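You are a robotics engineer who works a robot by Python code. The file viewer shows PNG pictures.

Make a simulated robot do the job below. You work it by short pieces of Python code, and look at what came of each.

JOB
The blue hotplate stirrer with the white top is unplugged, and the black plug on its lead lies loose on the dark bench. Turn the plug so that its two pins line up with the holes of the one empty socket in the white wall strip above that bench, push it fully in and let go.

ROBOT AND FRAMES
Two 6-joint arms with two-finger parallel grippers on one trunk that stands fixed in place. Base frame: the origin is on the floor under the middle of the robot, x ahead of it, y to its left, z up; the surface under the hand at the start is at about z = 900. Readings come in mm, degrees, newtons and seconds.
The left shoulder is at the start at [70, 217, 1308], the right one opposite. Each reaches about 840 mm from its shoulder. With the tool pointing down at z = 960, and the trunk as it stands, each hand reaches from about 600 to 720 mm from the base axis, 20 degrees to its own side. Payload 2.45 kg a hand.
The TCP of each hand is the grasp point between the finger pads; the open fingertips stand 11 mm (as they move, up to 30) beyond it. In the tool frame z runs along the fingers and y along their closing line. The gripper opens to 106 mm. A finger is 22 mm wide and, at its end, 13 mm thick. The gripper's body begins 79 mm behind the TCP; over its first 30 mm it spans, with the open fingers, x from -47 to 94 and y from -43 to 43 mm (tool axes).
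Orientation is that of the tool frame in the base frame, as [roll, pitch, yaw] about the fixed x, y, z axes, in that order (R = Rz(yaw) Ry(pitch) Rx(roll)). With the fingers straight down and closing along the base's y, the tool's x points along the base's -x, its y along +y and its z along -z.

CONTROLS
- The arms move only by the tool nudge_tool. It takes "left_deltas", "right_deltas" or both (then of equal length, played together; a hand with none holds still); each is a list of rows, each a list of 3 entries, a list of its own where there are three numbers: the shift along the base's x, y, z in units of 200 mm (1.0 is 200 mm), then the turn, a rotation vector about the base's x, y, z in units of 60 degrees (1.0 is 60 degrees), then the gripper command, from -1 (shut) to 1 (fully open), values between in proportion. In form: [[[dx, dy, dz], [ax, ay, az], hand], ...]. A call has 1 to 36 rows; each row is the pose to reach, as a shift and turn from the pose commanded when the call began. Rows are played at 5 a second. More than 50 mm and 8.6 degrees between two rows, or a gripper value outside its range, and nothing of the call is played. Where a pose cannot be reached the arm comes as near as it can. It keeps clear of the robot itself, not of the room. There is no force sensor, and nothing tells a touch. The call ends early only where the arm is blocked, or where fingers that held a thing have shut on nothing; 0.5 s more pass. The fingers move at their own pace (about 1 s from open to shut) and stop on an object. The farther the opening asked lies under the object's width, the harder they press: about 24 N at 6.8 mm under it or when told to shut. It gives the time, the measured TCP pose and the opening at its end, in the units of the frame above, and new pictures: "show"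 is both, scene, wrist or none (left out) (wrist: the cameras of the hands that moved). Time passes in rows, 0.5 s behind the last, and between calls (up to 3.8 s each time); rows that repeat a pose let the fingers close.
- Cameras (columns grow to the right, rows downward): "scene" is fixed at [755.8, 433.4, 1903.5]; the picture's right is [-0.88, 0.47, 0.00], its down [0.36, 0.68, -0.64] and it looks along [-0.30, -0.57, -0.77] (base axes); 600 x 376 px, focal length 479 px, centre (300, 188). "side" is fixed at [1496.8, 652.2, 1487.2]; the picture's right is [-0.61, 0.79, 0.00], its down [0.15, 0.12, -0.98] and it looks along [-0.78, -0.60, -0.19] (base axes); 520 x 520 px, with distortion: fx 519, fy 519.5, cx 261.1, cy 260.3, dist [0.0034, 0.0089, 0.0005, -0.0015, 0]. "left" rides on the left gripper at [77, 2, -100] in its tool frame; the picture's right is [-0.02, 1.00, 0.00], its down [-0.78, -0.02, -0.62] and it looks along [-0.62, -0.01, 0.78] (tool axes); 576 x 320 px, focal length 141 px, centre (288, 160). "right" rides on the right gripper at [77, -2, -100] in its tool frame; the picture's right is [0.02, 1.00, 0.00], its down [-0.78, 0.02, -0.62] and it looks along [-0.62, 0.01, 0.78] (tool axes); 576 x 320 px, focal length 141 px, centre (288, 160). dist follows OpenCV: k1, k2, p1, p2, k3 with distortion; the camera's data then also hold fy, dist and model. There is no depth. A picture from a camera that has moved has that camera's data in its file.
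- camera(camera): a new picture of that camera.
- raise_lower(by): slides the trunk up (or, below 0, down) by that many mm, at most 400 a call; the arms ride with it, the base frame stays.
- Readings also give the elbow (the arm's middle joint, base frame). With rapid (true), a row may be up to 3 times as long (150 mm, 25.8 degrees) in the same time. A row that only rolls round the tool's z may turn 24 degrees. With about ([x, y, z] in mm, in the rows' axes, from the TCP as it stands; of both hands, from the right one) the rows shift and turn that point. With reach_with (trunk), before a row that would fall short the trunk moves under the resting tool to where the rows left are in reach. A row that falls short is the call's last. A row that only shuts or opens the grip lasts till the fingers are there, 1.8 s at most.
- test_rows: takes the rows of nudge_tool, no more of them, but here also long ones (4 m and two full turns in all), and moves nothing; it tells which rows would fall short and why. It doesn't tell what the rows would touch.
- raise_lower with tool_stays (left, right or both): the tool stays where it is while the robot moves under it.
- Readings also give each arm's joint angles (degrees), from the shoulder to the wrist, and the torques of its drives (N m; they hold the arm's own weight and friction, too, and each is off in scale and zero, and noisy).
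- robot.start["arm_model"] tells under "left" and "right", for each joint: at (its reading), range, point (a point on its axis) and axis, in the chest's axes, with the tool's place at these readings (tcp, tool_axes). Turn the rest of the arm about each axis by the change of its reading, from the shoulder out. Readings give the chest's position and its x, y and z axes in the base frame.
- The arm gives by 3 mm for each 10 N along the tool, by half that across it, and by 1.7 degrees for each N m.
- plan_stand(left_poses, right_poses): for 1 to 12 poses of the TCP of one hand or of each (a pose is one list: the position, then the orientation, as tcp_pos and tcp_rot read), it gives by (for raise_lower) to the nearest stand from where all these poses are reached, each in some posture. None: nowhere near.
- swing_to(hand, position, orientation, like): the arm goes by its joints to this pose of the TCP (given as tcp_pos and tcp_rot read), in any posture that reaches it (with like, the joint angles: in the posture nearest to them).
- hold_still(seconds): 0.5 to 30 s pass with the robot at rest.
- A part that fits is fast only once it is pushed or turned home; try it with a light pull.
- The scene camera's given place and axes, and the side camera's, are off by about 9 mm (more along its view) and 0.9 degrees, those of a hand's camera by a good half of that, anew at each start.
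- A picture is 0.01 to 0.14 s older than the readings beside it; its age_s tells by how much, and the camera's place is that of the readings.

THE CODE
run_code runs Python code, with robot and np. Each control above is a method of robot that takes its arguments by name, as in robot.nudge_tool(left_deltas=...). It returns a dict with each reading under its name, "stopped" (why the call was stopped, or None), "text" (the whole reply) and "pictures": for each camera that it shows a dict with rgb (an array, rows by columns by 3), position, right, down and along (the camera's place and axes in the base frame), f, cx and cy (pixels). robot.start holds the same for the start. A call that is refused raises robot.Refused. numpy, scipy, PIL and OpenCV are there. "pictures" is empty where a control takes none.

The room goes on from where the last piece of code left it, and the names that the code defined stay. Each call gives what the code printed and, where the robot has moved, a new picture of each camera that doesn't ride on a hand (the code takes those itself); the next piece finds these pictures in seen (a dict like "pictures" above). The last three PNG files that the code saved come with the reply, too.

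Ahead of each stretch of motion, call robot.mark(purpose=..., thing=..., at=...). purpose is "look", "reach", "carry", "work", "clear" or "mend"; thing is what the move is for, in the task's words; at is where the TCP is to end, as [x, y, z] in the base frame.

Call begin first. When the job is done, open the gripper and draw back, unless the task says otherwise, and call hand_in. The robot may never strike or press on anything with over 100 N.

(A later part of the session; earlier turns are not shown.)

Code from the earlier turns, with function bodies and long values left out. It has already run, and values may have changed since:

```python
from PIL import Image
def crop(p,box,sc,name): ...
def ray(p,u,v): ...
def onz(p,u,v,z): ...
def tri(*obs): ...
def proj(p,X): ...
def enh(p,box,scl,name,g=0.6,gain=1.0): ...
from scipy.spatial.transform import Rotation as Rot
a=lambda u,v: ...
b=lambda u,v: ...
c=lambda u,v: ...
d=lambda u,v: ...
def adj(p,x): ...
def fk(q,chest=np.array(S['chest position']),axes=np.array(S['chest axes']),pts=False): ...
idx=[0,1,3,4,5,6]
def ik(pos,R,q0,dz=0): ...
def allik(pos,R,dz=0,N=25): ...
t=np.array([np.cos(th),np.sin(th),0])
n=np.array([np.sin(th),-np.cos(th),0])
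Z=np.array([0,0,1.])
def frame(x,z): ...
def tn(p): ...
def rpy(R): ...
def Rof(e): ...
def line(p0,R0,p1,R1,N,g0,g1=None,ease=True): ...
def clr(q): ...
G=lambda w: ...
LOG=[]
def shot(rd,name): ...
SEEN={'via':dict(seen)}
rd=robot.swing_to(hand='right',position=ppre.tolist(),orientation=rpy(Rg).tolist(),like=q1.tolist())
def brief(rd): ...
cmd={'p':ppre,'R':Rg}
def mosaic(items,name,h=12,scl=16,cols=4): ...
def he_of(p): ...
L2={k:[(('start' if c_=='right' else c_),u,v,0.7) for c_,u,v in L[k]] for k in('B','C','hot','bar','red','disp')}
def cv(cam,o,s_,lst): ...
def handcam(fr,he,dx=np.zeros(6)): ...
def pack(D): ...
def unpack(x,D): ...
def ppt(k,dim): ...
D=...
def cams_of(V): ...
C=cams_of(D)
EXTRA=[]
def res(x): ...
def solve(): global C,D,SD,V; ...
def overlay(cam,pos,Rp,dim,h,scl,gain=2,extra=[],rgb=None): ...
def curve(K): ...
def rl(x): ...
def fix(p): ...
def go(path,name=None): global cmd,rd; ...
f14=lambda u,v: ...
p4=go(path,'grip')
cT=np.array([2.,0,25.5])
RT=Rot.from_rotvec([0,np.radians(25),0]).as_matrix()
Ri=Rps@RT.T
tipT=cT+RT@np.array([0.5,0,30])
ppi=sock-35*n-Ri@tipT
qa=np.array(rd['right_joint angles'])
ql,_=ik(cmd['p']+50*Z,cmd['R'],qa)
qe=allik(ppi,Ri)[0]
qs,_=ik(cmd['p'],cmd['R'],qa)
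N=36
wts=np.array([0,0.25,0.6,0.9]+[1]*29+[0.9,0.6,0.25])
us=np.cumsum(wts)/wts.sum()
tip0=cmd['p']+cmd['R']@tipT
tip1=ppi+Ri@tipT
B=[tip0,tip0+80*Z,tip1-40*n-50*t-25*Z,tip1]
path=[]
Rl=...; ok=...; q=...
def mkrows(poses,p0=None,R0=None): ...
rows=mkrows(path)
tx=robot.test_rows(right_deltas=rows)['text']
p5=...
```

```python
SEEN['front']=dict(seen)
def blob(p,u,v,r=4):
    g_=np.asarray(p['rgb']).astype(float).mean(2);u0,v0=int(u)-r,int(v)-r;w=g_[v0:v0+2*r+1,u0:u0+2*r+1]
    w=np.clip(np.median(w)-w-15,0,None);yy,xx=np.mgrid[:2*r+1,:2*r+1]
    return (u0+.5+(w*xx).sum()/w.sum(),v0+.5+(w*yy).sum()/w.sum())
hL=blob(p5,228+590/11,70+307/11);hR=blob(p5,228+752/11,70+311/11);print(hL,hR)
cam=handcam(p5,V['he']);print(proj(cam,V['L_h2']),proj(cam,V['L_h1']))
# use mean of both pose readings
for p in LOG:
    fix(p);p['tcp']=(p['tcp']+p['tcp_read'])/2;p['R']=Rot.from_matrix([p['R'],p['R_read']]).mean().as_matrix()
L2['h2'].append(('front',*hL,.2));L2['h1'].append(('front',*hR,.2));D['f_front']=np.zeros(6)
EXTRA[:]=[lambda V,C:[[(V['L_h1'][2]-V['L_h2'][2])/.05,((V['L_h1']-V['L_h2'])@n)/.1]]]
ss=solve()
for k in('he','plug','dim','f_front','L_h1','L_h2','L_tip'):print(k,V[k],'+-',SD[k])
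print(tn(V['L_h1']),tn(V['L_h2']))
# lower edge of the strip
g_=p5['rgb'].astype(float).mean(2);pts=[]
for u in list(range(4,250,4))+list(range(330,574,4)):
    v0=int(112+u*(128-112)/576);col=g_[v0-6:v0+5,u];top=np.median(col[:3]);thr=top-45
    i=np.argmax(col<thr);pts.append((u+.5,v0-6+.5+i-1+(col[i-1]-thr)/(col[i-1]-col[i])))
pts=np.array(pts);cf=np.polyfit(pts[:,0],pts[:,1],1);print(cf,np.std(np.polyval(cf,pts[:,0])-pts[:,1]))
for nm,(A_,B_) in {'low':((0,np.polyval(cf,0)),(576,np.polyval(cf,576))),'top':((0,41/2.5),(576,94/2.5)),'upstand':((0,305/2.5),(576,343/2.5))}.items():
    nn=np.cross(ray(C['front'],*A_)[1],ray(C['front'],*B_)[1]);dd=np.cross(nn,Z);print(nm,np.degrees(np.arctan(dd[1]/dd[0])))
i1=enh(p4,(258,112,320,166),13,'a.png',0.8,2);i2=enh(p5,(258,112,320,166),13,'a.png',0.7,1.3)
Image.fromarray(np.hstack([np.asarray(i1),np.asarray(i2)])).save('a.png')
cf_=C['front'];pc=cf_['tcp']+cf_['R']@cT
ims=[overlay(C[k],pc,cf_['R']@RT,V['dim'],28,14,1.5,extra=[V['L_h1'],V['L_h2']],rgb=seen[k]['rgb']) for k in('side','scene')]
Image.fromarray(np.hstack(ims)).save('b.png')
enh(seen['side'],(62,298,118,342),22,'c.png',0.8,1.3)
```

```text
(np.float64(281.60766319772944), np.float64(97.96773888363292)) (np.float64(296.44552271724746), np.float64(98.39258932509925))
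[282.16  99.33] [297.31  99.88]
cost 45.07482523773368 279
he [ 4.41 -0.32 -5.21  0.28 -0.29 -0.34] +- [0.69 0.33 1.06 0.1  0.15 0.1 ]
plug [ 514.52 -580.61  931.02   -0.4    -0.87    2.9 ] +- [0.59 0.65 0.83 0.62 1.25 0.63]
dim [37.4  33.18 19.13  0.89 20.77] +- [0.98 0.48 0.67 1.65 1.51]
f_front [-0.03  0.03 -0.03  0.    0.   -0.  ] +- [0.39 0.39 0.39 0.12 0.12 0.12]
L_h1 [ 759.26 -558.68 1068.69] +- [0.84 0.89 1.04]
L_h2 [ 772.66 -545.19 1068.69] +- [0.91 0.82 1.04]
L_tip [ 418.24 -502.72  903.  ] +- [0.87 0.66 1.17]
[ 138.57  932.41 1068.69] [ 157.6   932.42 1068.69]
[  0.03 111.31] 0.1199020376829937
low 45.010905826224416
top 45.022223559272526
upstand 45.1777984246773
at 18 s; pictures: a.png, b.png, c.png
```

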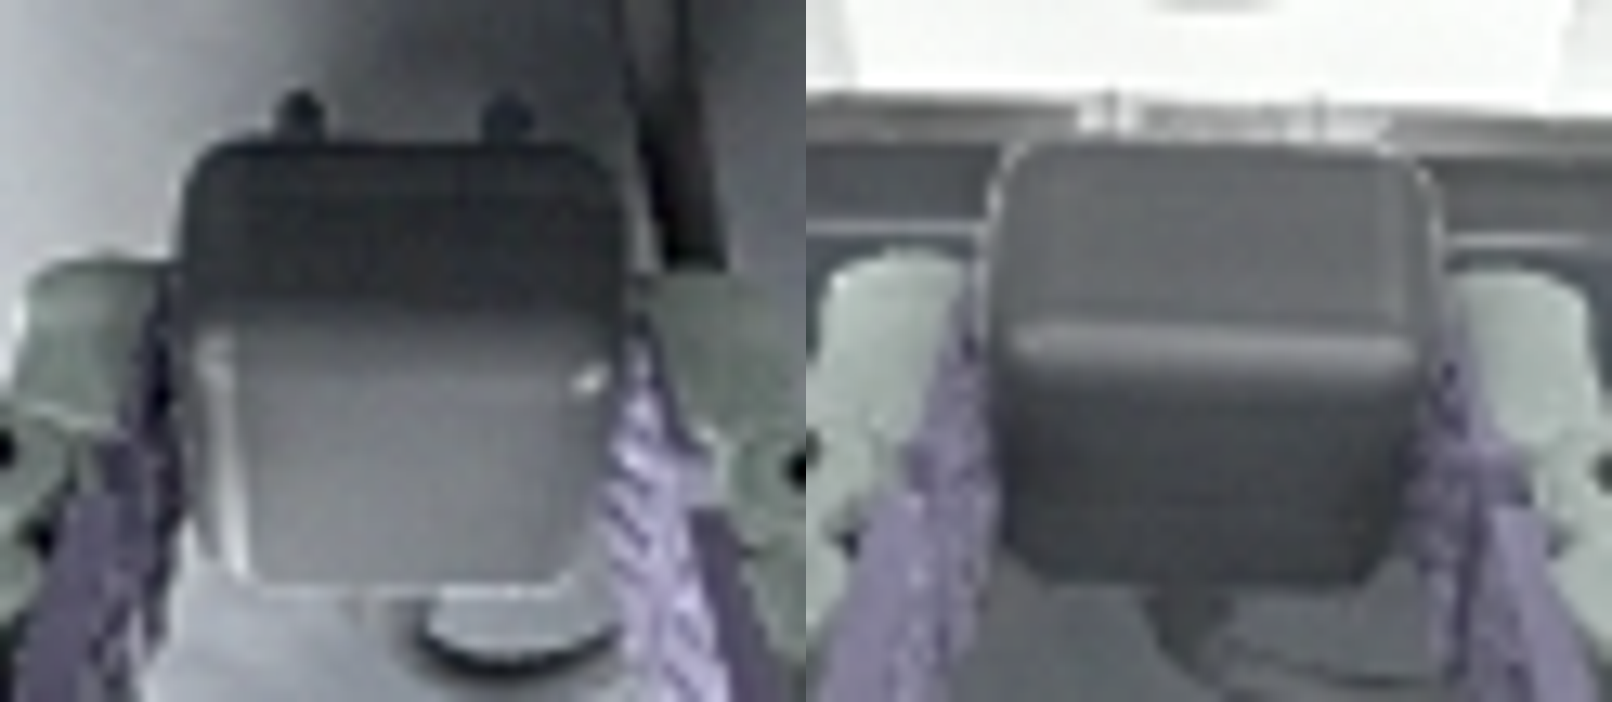

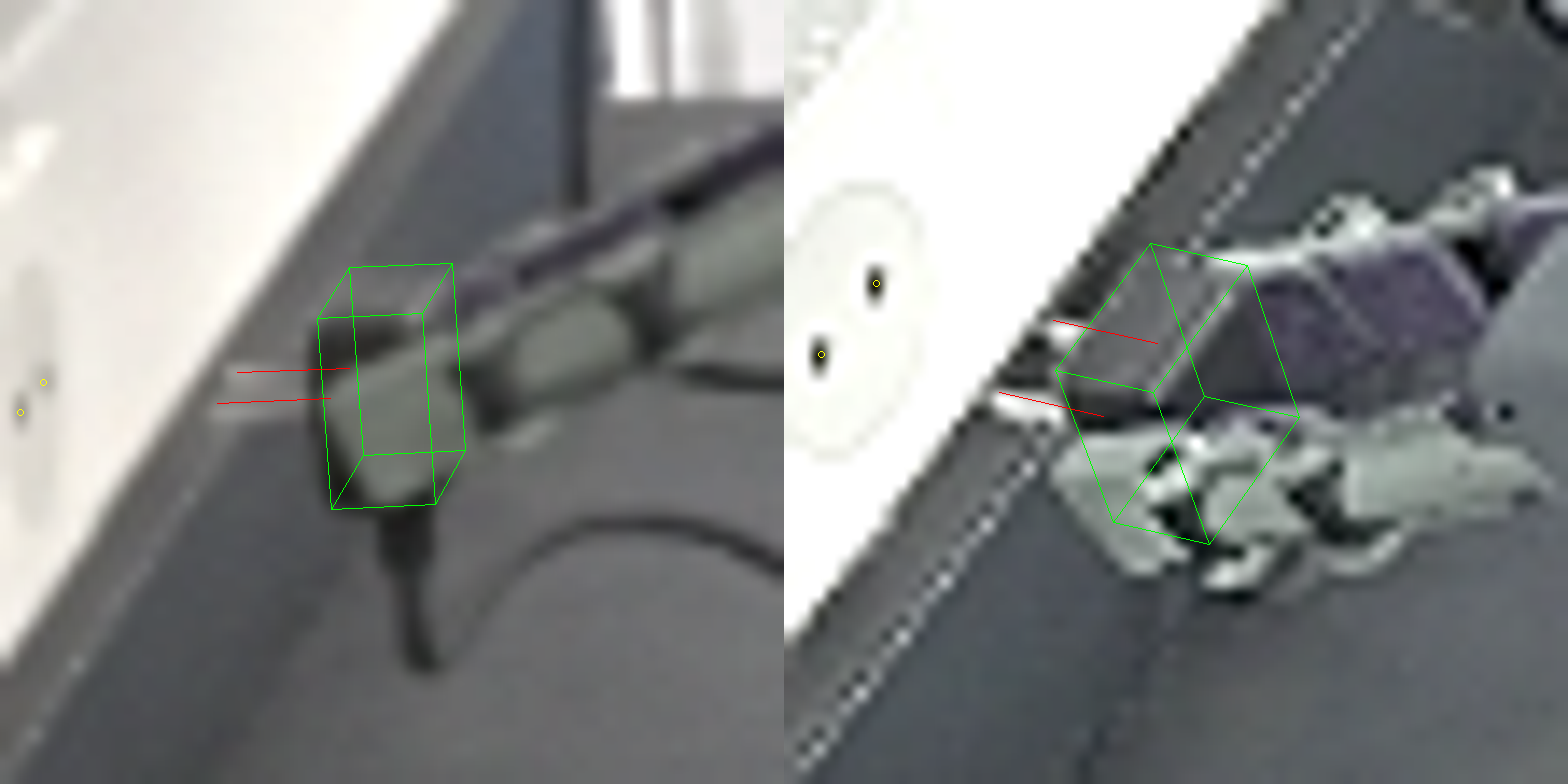

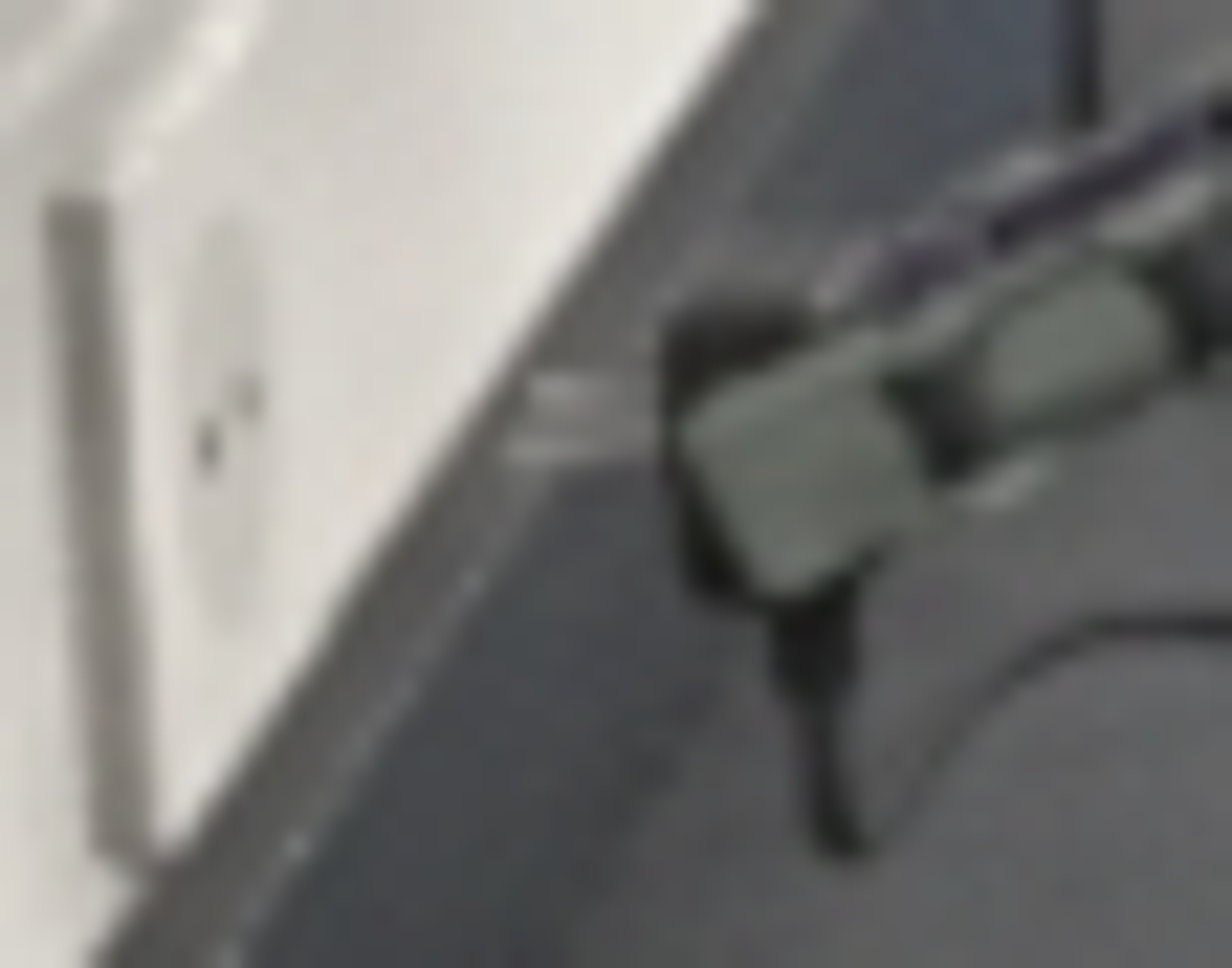

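```python
th=np.radians(45.0);t=np.array([np.cos(th),np.sin(th),0]);n=np.array([np.sin(th),-np.cos(th),0])
sock=(V['L_h1']+V['L_h2'])/2;print('sock',tn(sock))
cf_=C['front']
o,d_=ray(cf_,289.1,120.0)
for dep in(164,166,168,170,172):
    X=o+d_*dep/(d_@cf_['along']);print(dep,tn(X-sock),'tool',cf_['R'].T@(X-cf_['tcp']),'side',proj(C['side'],X)-proj(C['side'],sock),'scene',proj(C['scene'],X)-proj(C['scene'],sock))
# from the bench: pins stood at bench height when gripped
cg=handcam(p4,V['he']);X=onz(cg,289.1,120.0,V['L_tip'][2]-2.5);print('bench',cg['R'].T@(X-cg['tcp']),(X-cg['position'])@cg['along'])
g_=seen['side']['rgb'].astype(float).mean(2);print(np.arange(68,96));print(g_[312:323,68:96].round().astype(int))
g_=seen['scene']['rgb'].astype(float).mean(2);np.set_printoptions(linewidth=200);print(np.arange(119,145));print(g_[127:144,119:145].round().astype(int))
print(proj(C['side'],sock),proj(C['scene'],sock))
```

```text
sock [ 151.34  931.89 1068.69]
164 [ -0.64 -36.22   0.16] tool [15.32 -0.06 51.91] side [14.2  -0.69] scene [12.94  2.74]
166 [ -0.66 -34.83  -1.39] tool [14.51 -0.03 53.82] side [13.7  -0.11] scene [12.61  3.07]
168 [ -0.69 -33.44  -2.93] tool [13.71 -0.01 55.74] side [13.2   0.46] scene [12.29  3.39]
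170 [ -0.71 -32.04  -4.47] tool [12.9   0.02 57.66] side [12.7   1.04] scene [11.98  3.72]
172 [ -0.73 -30.65  -6.01] tool [12.1   0.05 59.57] side [12.2   1.62] scene [11.66  4.05]
bench [13.95 -0.01 55.17] 167.41029942847666
[68 69 70 71 72 73 74 75 76 77 78 79 80 81 82 83 84 85 86 87 88 89 90 91
 92 93 94 95]
[[155 153 141 137 134 135 147 153 155 154 154 153 153 154 156 159 161 152
  101  59  57  58  59  61  44  33  31  30]
 [154 154 139 136 136 135 147 154 155 154 153 154 153 154 156 159 157 118
   67  55  58  58  62  63  30  21  23  20]
 [153 153 141 138 133 133 146 155 156 155 153 153 153 154 158 159 136  78
   58  59  60  61  60  54  24  18  19  22]
 [155 154 141 138 123 115 144 156 157 156 153 154 153 157 159 151  94  59
   85  91  81  74  66  60  24  19  35  53]
 [153 155 143 134 122 110 145 156 156 156 154 155 156 157 153 110  61  55
   76  81  78  71  67  59  25  37  62  70]
 [153 156 140 106 131 130 146 155 157 156 156 155 157 155 126  73  56  67
   74  74  71  70  70  66  33  58  66  65]
 [153 157 140  92 135 139 147 155 157 157 155 157 158 138  89  57  61  83
   86  82  75  67  62  56  29  49  58  59]
 [153 158 142 118 137 139 147 157 157 158 156 158 150 103  62  55  57  66
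   68  56  49  46  44  44  24  32  53  59]
 [149 160 144 139 139 139 149 156 159 158 159 158 124  67  52  56  56  63
   59  45  42  42  43  43  30  22  42  57]
 [148 160 144 140 139 138 149 157 158 160 159 140  83  51  53  56  57  59
   49  45  42  44  44  42  33  16  28  53]
 [141 160 145 139 139 137 151 158 158 162 148  96  55  49  53  54  60  54
   45  43  43  43  45  43  33  15  18  43]]
[119 120 121 122 123 124 125 126 127 128 129 130 131 132 133 134 135 136 137 138 139 140 141 142 143 144]
[[148 159 160 162 162 165 165 168 167 162 171 186 181 183 184 186 185 184 183 185 204 156  30  33  35  38]
 [154 161 158 163 163 170 175 174 168 165 171 188 184 184 184 184 184 183 180 194 178  31  44  25  34  63]
 [160 161 162 163 165 183  56 147 170 167 167 188 183 183 183 188 186 185 190 201  85  40  22  29  61  51]
 [162 162 163 162 166 173   6 159 171 167 165 186 183 182 183 180 188 188 204  95  44  21  24  41  62  56]
 [163 162 163 164 167 184 102 179 169 167 167 186 182 183 183 181 187 203 155  45  24  25  23  80  53  57]
 [163 165 166 167 163 169 172 172 168 169 171 185 181 182 183 184 195 174  52  48  16  18  57  53  53  55]
 [163 170 176 173 168 166 168 168 167 165 174 185 180 182 182 188 214  86  81 153 162  94  52  53  55  57]
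 [169 182  70 147 171 168 168 167 169 163 183 182 182 179 186 206 123  16  16 100 108  45  50  54  57  58]
 [172 179   7 153 173 169 169 168 168 160 187 181 181 182 199 184  29  27  28  40  65  47  54  53  57  59]
 [169 176  86 179 170 169 166 167 165 164 187 181 184 190 189  46  37  35  33  80  43  48  49  57  68  61]
 [167 171 176 171 168 167 166 168 160 183 182 182 188 207  82  40  17  23  23  56  37  50  57  63  58  48]
 [167 166 168 165 165 167 165 165 163 185 181 186 206 117  77 181 155 127 120  73  16  26  25  27  31  27]
 [165 166 167 165 166 167 164 156 179 182 185 199 164  28  30  94 142 144 141 161  25  22  22  19  17  12]
 [160 169 167 165 168 165 155 171 183 178 191 193  33  41  42  41  37  77  34  99  51  11  13  10  32  51]
 [158 157 168 167 166 152 171 185 181 183 206  87  38  48  50  51  53  46  80  50  55 107 123 117 112 121]
 [189 170 155 155 158 179 182 177 185 202 119  38  44  54  53  63  63  42  60  51 114 108 106 102 105 113]
 [186 186 188 182 182 184 180 180 198 152  55  36  54  54  57  61  32 112  35  95 113 109 103 102 100  81]]
[ 72.32 317.38] [123.65 132.79]
at 18 s; pictures: none, as the robot has not moved
```

```python
tipT=np.array([14.0,0,55.1]);RT=Rot.from_rotvec([0,np.radians(25.1),0]).as_matrix();Ri=frame(Z,n)@RT.T
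tipc=cmd['p']+cmd['R']@tipT;print('commanded tip',tn(tipc-sock))
tip_al=tipc+0.65*t+2.35*Z+33.9*n   # commanded tip place with pins at the hole mouths
pa=tip_al-4*n-Ri@tipT
robot.mark(purpose='carry',thing='black plug',at=pa.tolist())
p6=go(line(cmd['p'],cmd['R'],pa,Ri,5,-1),'mouth')
enh(p6,(258,96,320,146),20,'a.png',1,1.2)
s6=robot.camera(camera='side')['pictures']['side'];c6=robot.camera(camera='scene')['pictures']['scene']
i1=enh(s6,(60,298,100,338),20,'b.png',0.9,1.3);i2=enh(c6,(108,114,148,154),20,'b.png',0.9,1.1)
Image.fromarray(np.hstack([np.asarray(i1),np.asarray(i2)])).save('b.png')
print(np.arange(276,303));print(p6['rgb'].mean(2)[112:126,276:303].round().astype(int))
```

```text
commanded tip [ -0.65 -33.29  -2.65]
stopped None t 19.6
right_tcp_pos [724.9, -509.8, 1079.5]
right_tcp_rot [-179.8, -64.8, -45.1]
right_width 36.6
right_joint angles [38.9, 19.9, 0.0, 66.6, -25.4, -54.9, -135.3]
right_joint torques [19.26, 5.63, -0.5, 8.23, -0.93, 1.09, 0.02]
right_elbow [267.3, -317.2, 1108.7]
right joints allow a turn about the tool's z of [300.0, -30.0]
chest position [4.0, -0.3, 1307.8]
cmd [ 724.08 -510.05 1079.08] [180.  -64.9 -45. ]
camtcp [ 723.77 -509.59 1080.57] [-179.94  -64.82  -44.89]
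[276 277 278 279 280 281 282 283 284 285 286 287 288 289 290 291 292 293 294 295 296 297 298 299 300 301 302]
[[165 164 163 165 164 164 166 162 162 160 162 161 161 161 162 162 162 162 163 164 164 166 165 164 166 167 166]
 [163 162 161 162 162 163 162 160 161 161 160 159 161 159 160 161 161 161 163 162 163 163 164 163 163 165 167]
 [160 159 158 163 164 163 163 161 158 160 159 160 158 159 161 160 158 160 160 161 164 165 166 164 163 164 164]
 [156 158 162 167 162 119 153 168 159 154 155 155 154 156 155 156 158 157 160 167 176 182 178 169 163 163 162]
 [154 153 161  82  45  26  39  66 159 149 146 149 150 151 152 150 153 153 163 136  62  51  59 122 168 161 160]
 [151 151 159  64   9   1   0  41 150 142 139 142 144 146 147 148 147 151 159  55   0   0   0  57 168 159 158]
 [151 148 155 156  81  36  44  78 144 139 137 141 139 141 141 142 144 144 156  66  30  22  37  77 160 155 153]
 [149 147 148 147 132  90 136 154 136 133 133 134 133 136 136 138 139 139 146 160 124 100 136 160 153 148 148]
 [149 147 148 125 127  84 123 136 128 130 131 130 131 135 133 135 136 137 139 142 113 103 114 152 143 144 142]
 [154 154 157 125 132  91 126 137 131 131 131 134 132 135 134 136 139 139 141 116 110 104 111 143 143 144 143]
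 [117  94  85  72  81  71  94 106 114 119 124 130 129 129 133 137 147 149 150 123 117 114 119 148 151 149 146]
 [ 49  46  47  48  50  49  50  49  50  51  55  56  56  56  57  57  60  61  63  60  67  77  80  86  86  93 140]
 [ 46  50  52  51  52  50  49  49  49  50  50  50  50  51  50  48  48  48  49  48  48  50  49  48  47  47  58]
 [ 50  53  54  52  52  52  51  51  53  53  53  53  54  53  53  53  52  54  54  54  53  54  54  53  53  53  56]]
at 20 s; pictures: scene, side, a.png, b.png
```

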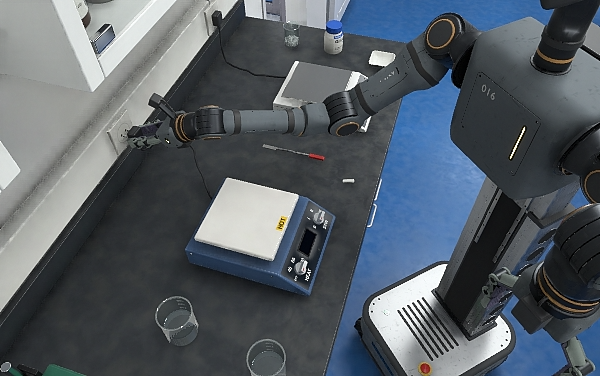

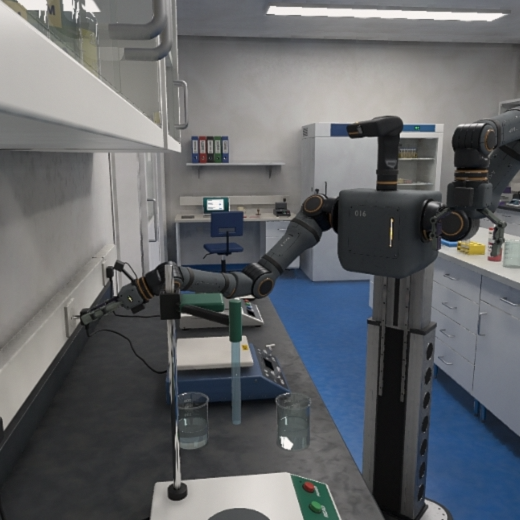

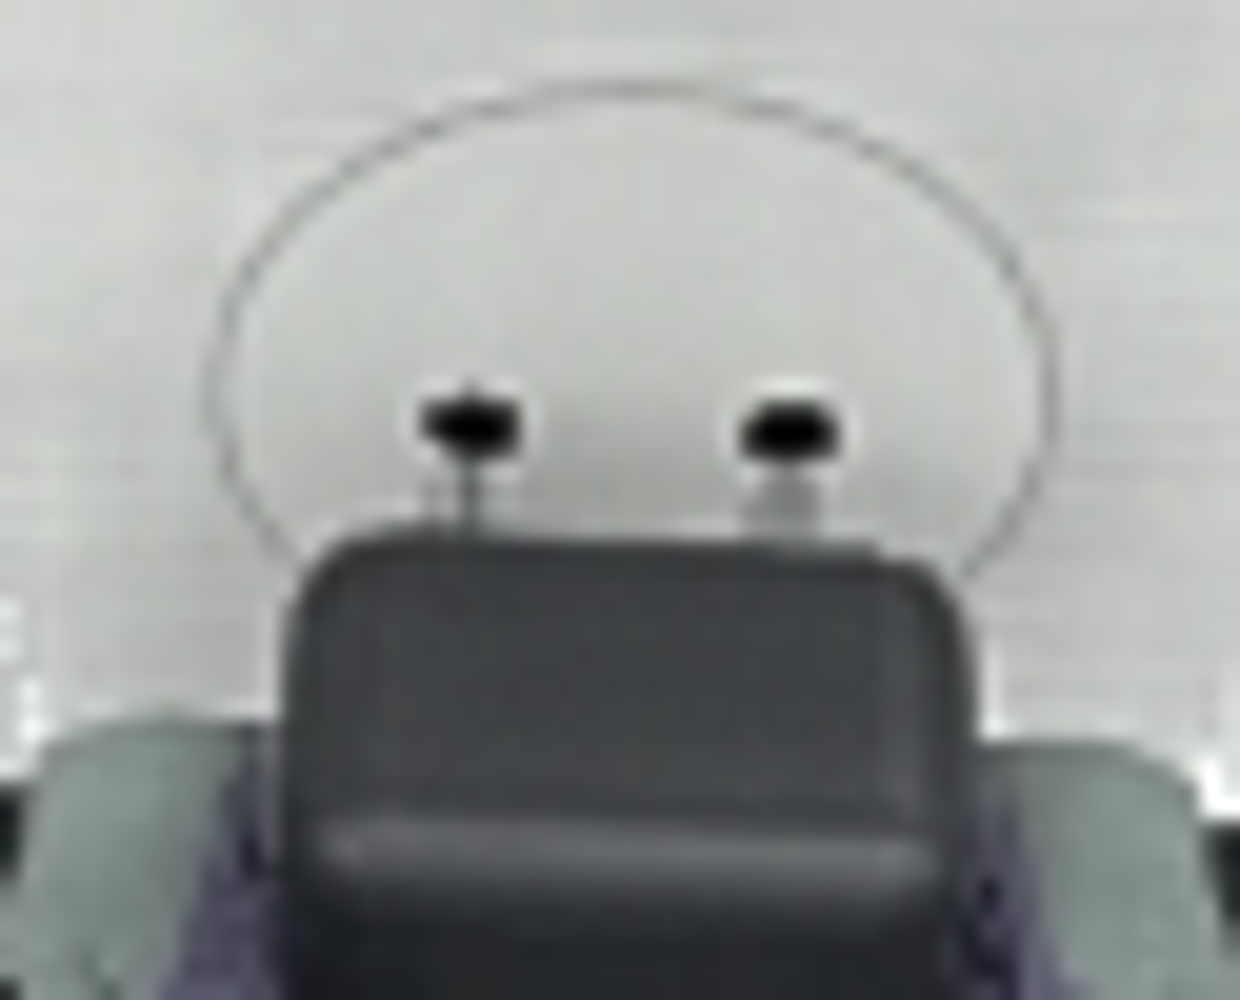

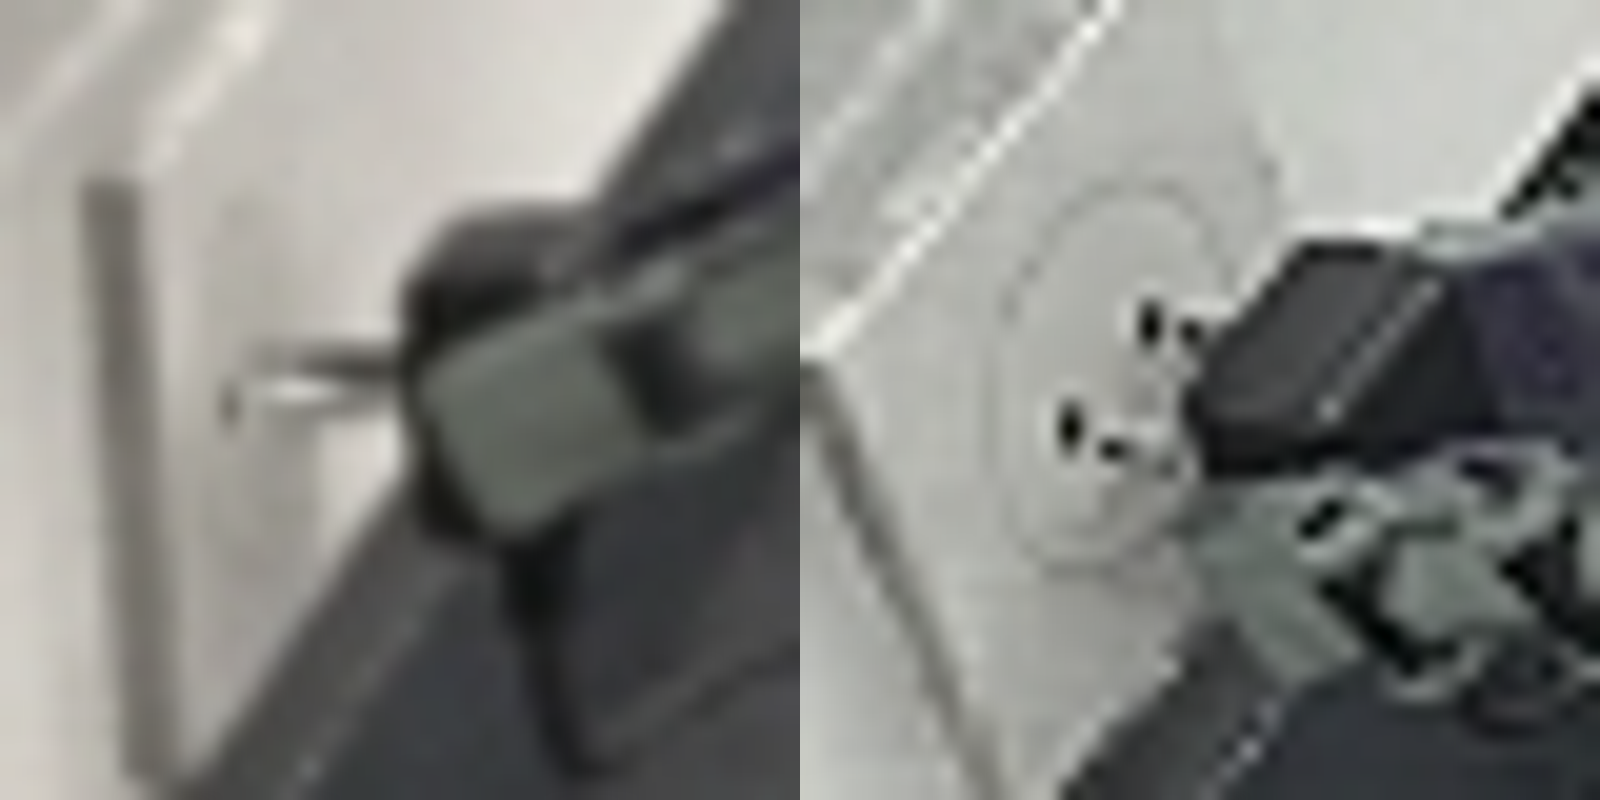

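```python
tip_al=tip_al-0.35*t
def at(dp,dz=0):return tip_al+dp*n+dz*Z-Ri@tipT
robot.mark(purpose='work',thing='black plug into the empty socket',at=at(19).tolist())
path=[(at(dp,dz),Ri,-1) for dp,dz in((-2,0),(0,0),(2,0),(4.5,0),(7.5,-.1),(10.5,-.2),(13.5,-.3),(16.5,-.4),(19.5,-.5),(22,-.6))]
p7=go(path,'push1')
def views(p):
    print('tip depth by readings',tn(p['tcp']+p['R']@tipT-sock),tn(p['tcp_read']+p['R_read']@tipT-sock))
    enh(p,(250,96,328,166),15,'a.png',0.9,1.2)
    s_=robot.camera(camera='side')['pictures']['side'];c_=robot.camera(camera='scene')['pictures']['scene'];SEEN[p['name']]={'side':s_,'scene':c_}
    i1=enh(s_,(60,298,100,338),20,'b.png',0.9,1.3);i2=enh(c_,(108,114,148,154),20,'b.png',0.9,1.1)
    Image.fromarray(np.hstack([np.asarray(i1),np.asarray(i2)])).save('b.png')
views(p7)
```

```text
stopped None t 21.8
right_tcp_pos [736.6, -522.8, 1080.0]
right_tcp_rot [179.5, -64.3, -44.7]
right_width 35.9
right_joint angles [43.9, 20.0, 0.0, 58.0, -26.1, -51.3, -135.3]
right_joint torques [24.01, 8.07, -0.81, 9.54, -1.55, 2.91, 0.2]
right_elbow [284.4, -316.7, 1128.1]
right joints allow a turn about the tool's z of [300.0, -30.0]
chest position [0.3, 2.8, 1307.6]
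cmd [ 742.22 -528.69 1078.48] [180.  -64.9 -45. ]
camtcp [ 735.77 -522.54 1080.57] [179.27 -64.3  -44.45]
tip depth by readings [-0.72 13.59  0.6 ] [-0.35 14.36  0.03]
at 22 s; pictures: scene, side, a.png, b.png
```

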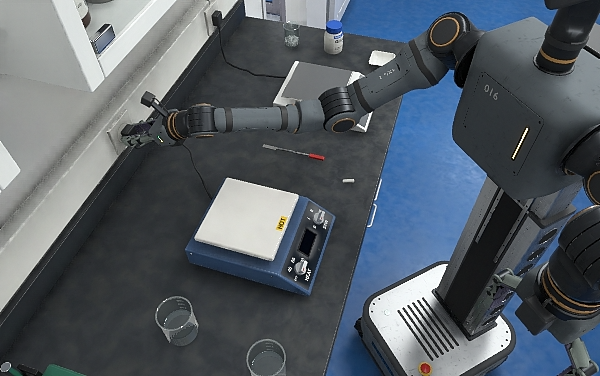

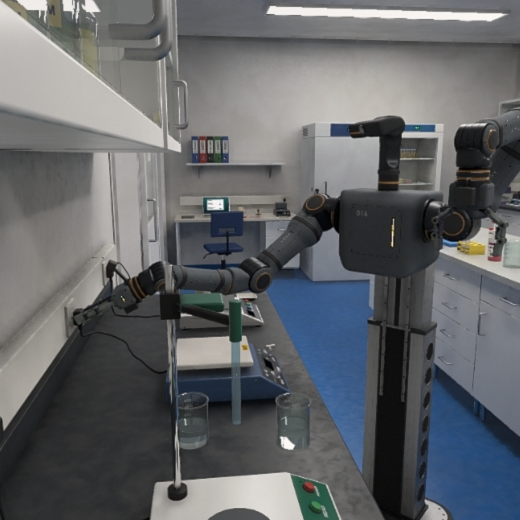

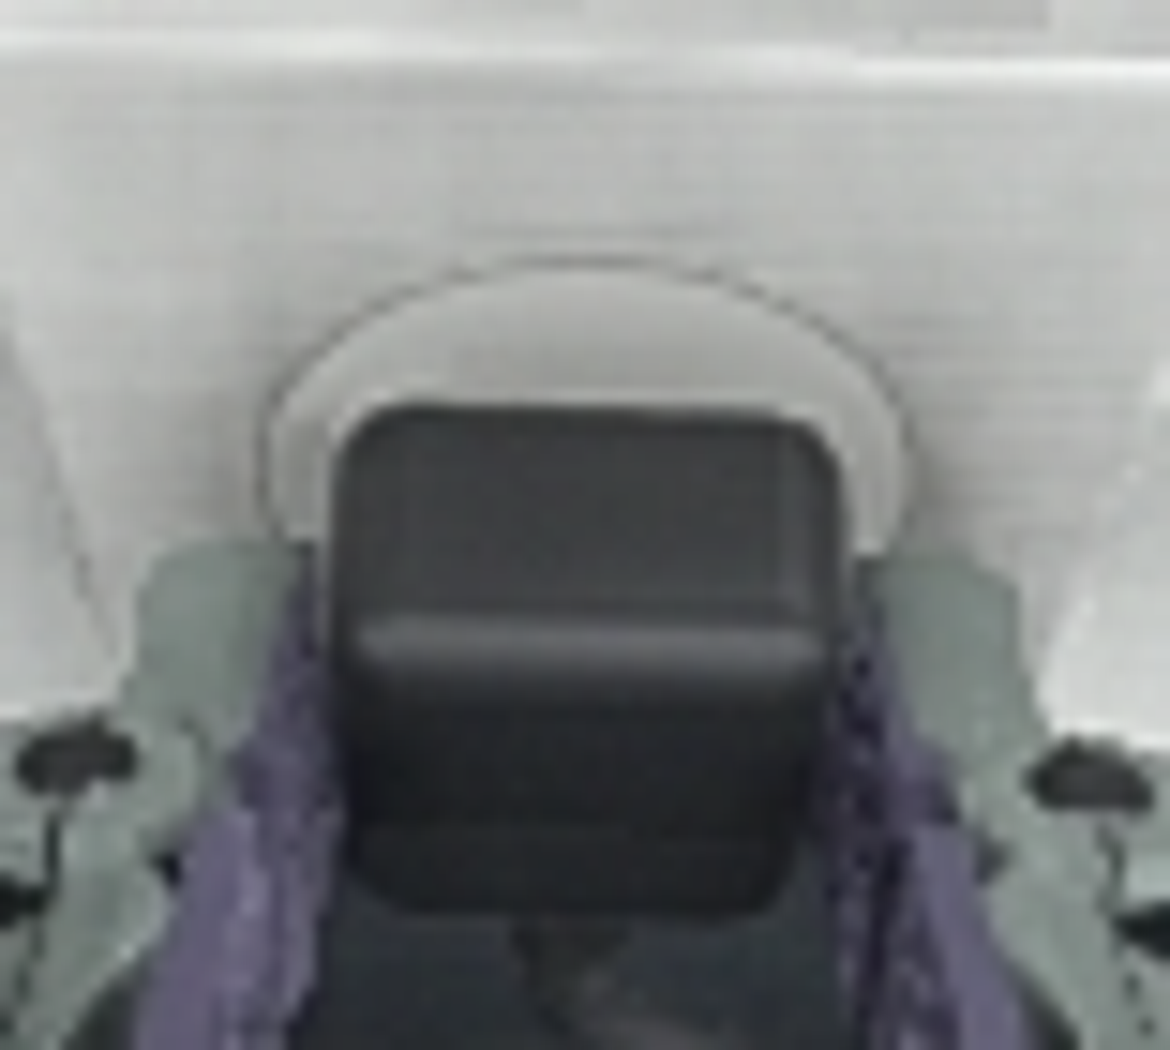

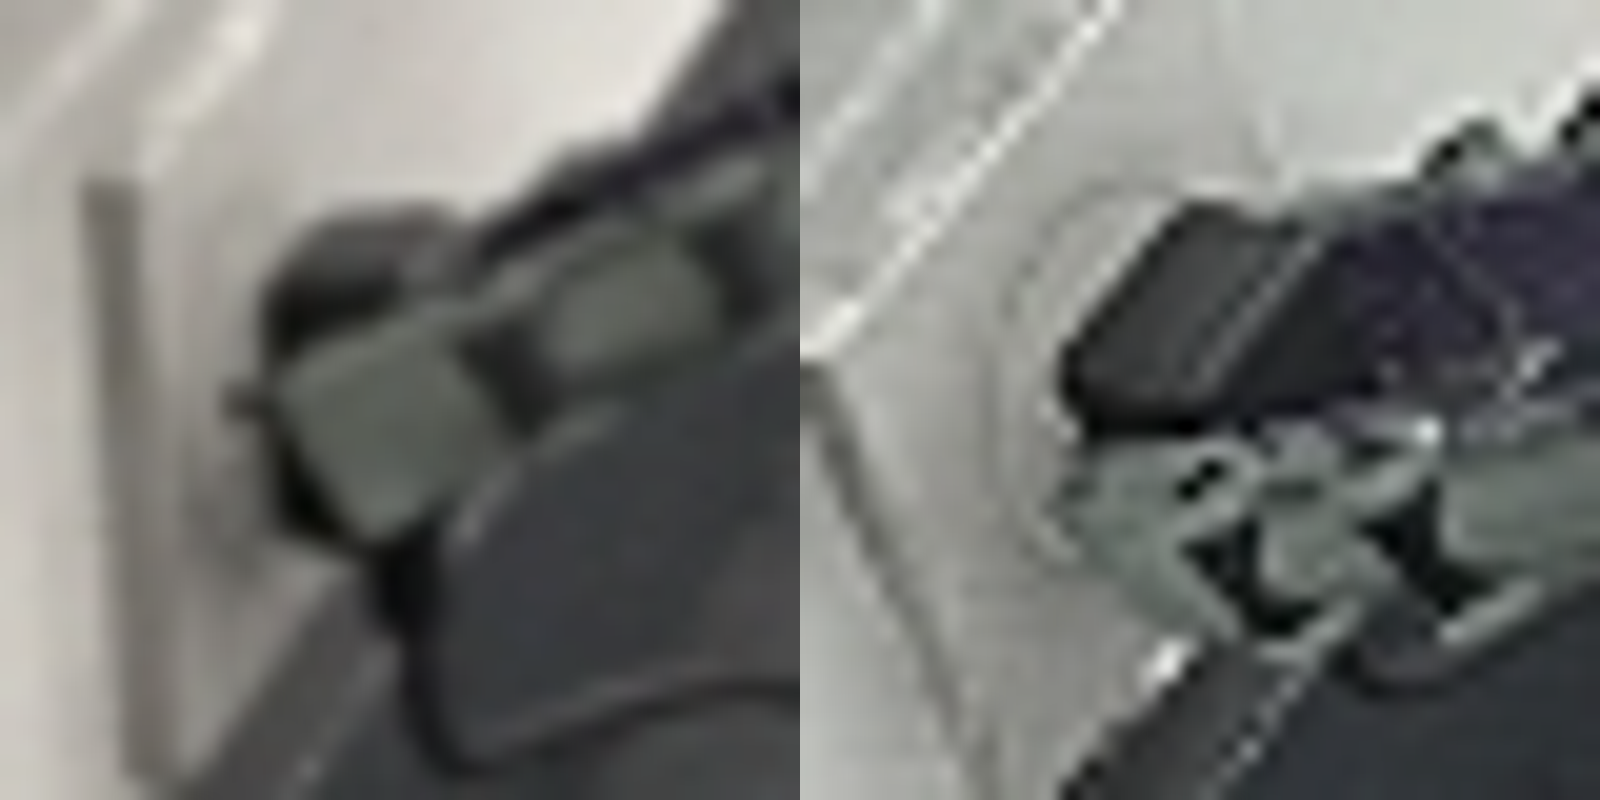

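```python
def force(rd,ref):
    q=np.array(rd['right_joint angles']);J=[]
    for i in idx:
        dq=np.zeros(7);dq[i]=.01;(pa_,Ra),(pb,Rb)=fk(q),fk(q+dq)
        J.append(((pb+Rb@(tipT*.7))-(pa_+Ra@(tipT*.7)))/np.radians(.01)/1000)
    dt=(np.array(rd['right_joint torques'])-ref['right_joint torques'])[idx];w=np.array([.3,.5,.6,1.5,1.5,1.5])
    return tn(np.linalg.lstsq(np.array(J)*w[:,None],dt*w,rcond=None)[0])
F=force(rd,p6['rd']);print('force',F)
assert np.linalg.norm(F)<45
p8=go([(at(dp,dz),Ri,-1) for dp,dz in((24,-.6),(26,-.7),(28,-.7),(30,-.8),(31,-.8))],'push2')
print('force',force(rd,p6['rd']));views(p8)
```

```text
force [ 3.   13.4   1.96]
stopped None t 23.2
right_tcp_pos [740.3, -526.0, 1079.0]
right_tcp_rot [179.8, -64.2, -45.0]
right_width 35.9
right_joint angles [45.9, 20.0, 0.0, 54.3, -26.4, -49.7, -135.0]
right_joint torques [25.5, 9.65, -0.35, 9.54, -1.75, 3.69, 0.03]
right_elbow [292.5, -315.2, 1134.9]
right joints allow a turn about the tool's z of [300.0, -30.0]
chest position [-2.0, 3.9, 1309.0]
cmd [ 748.58 -535.05 1078.28] [180.  -64.9 -45. ]
camtcp [ 739.96 -525.91 1079.84] [179.7  -64.08 -44.91]
force [ 4.46 22.58  1.05]
tip depth by readings [-0.19 18.89 -0.35] [ 0.   19.22 -1.06]
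at 23 s; pictures: scene, side, a.png, b.png
```

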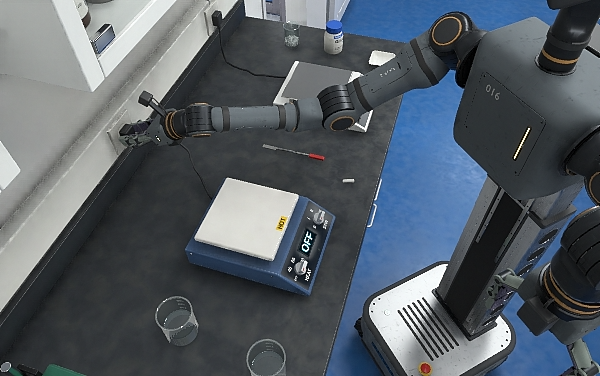

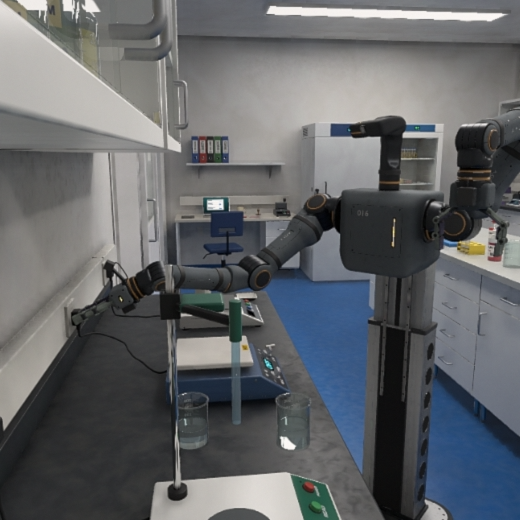

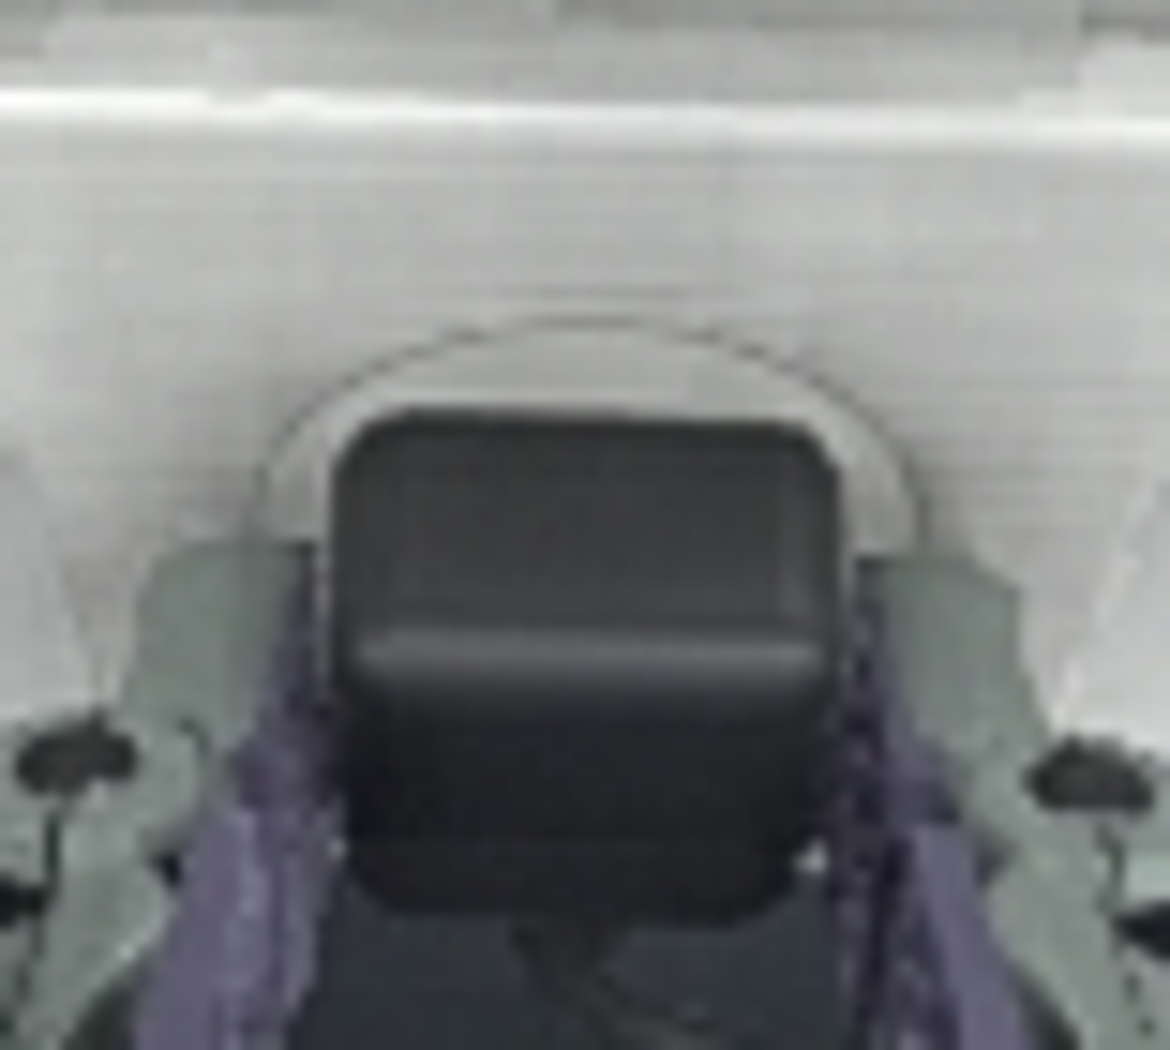

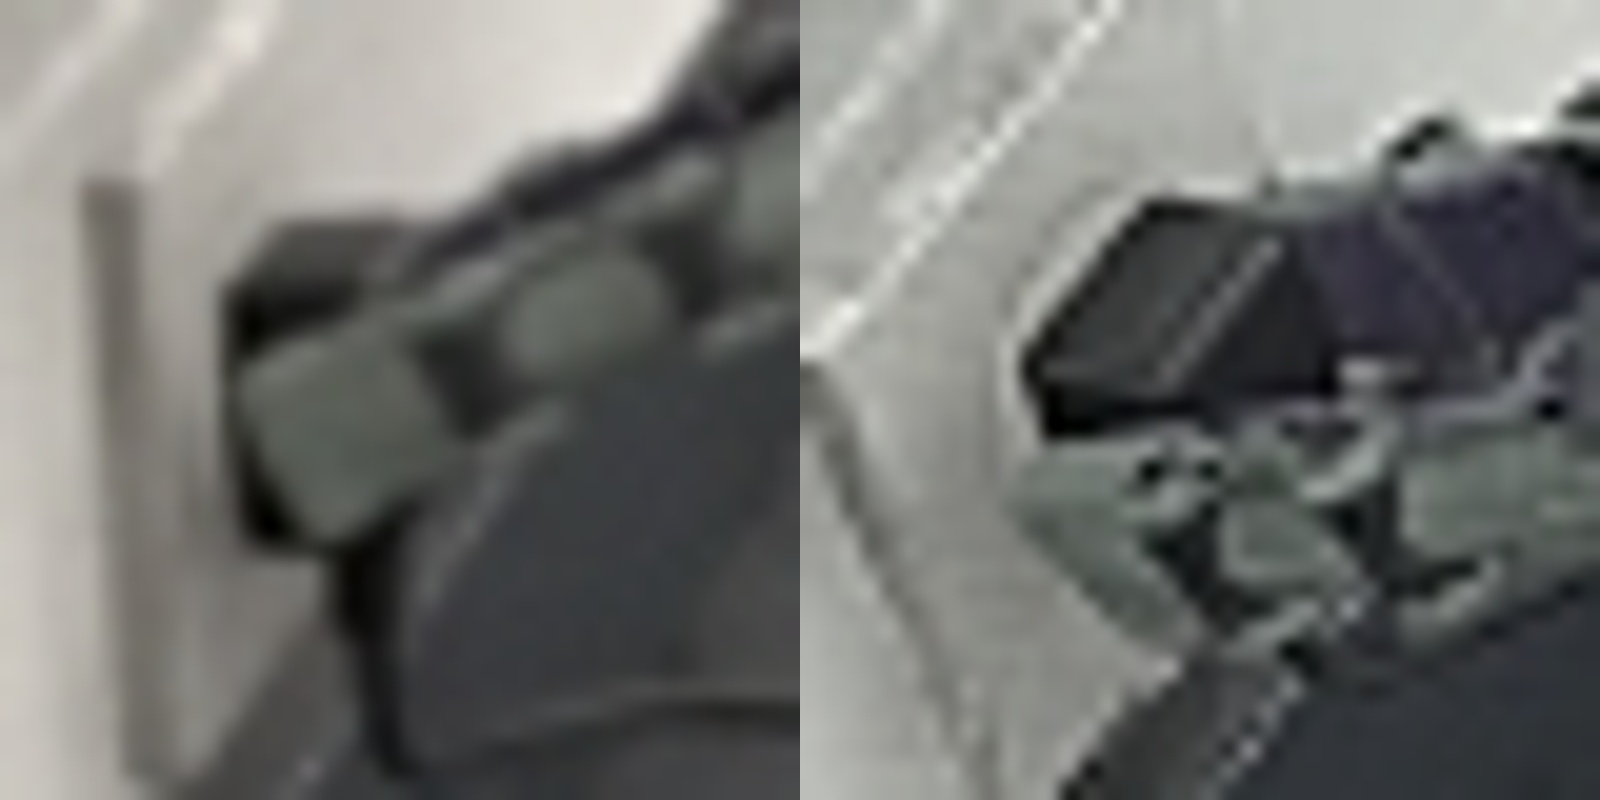

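```python
p9=go([(at(dp,dz),Ri,-1) for dp,dz in((33,-.7),(35,-.6))],'push3')
print('force',force(rd,p6['rd']));views(p9)
def prof(p):
    g_=p['rgb'].astype(float).mean(2);return g_[98:128,286:293].mean(1).round().astype(int)
for p in(p7,p8,p9):print(prof(p))
for k in('push1','push2','push3'):print(SEEN[k]['side']['rgb'].astype(float).mean(2)[313:316,68:78].mean(0).round(),SEEN[k]['side']['rgb'].astype(float).mean(2)[322:325,68:78].mean(0).round())
```

```text
stopped None t 24.0
right_tcp_pos [742.8, -528.9, 1078.8]
right_tcp_rot [179.9, -64.0, -45.1]
right_width 35.9
right_joint angles [46.9, 20.0, 0.0, 52.7, -26.4, -49.1, -135.0]
right_joint torques [25.78, 10.59, -0.49, 9.7, -1.87, 3.8, 0.09]
right_elbow [292.6, -319.5, 1139.4]
right joints allow a turn about the tool's z of [300.0, -30.0]
chest position [-2.0, 4.0, 1309.0]
cmd [ 751.41 -537.88 1078.48] [180.  -64.9 -45. ]
camtcp [ 741.99 -528.9  1081.07] [179.86 -64.11 -44.95]
force [ 4.12 24.72  1.05]
tip depth by readings [-0.75 22.44  0.92] [-0.28 23.   -1.46]
[166 173 159 152 144 149 147 150 148 148 147 148 147 137 142 116 146 144 140 136 132 125 122 120 128  53  40  44  45  46]
[132 139 137 138 144 187 174 159 144 150 145 146 144 144 140 140 143 129 139 115 136 134 131 129 136  88  36  37  40  39]
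[147 139 156 176 183 181 187 193 205 194 171 164 161 166 160 158 156 156 152 154 162 145 122 153 145 140 139 148  72  36]
[117. 110. 109. 103.  85.  33.  14.  25.  35.  43.] [89. 75. 71. 71. 64. 43. 16.  9. 23. 49.]
[111. 113.  99.  33.   9.  22.  34.  42.  45.  55.] [87. 74. 72. 55. 15.  7. 30. 53. 62. 57.]
[110. 111.  97.  34.  19.  27.  33.  39.  50.  57.] [84. 70. 69. 54. 22. 34. 54. 60. 54. 40.]
at 24 s; pictures: scene, side, a.png, b.png
```

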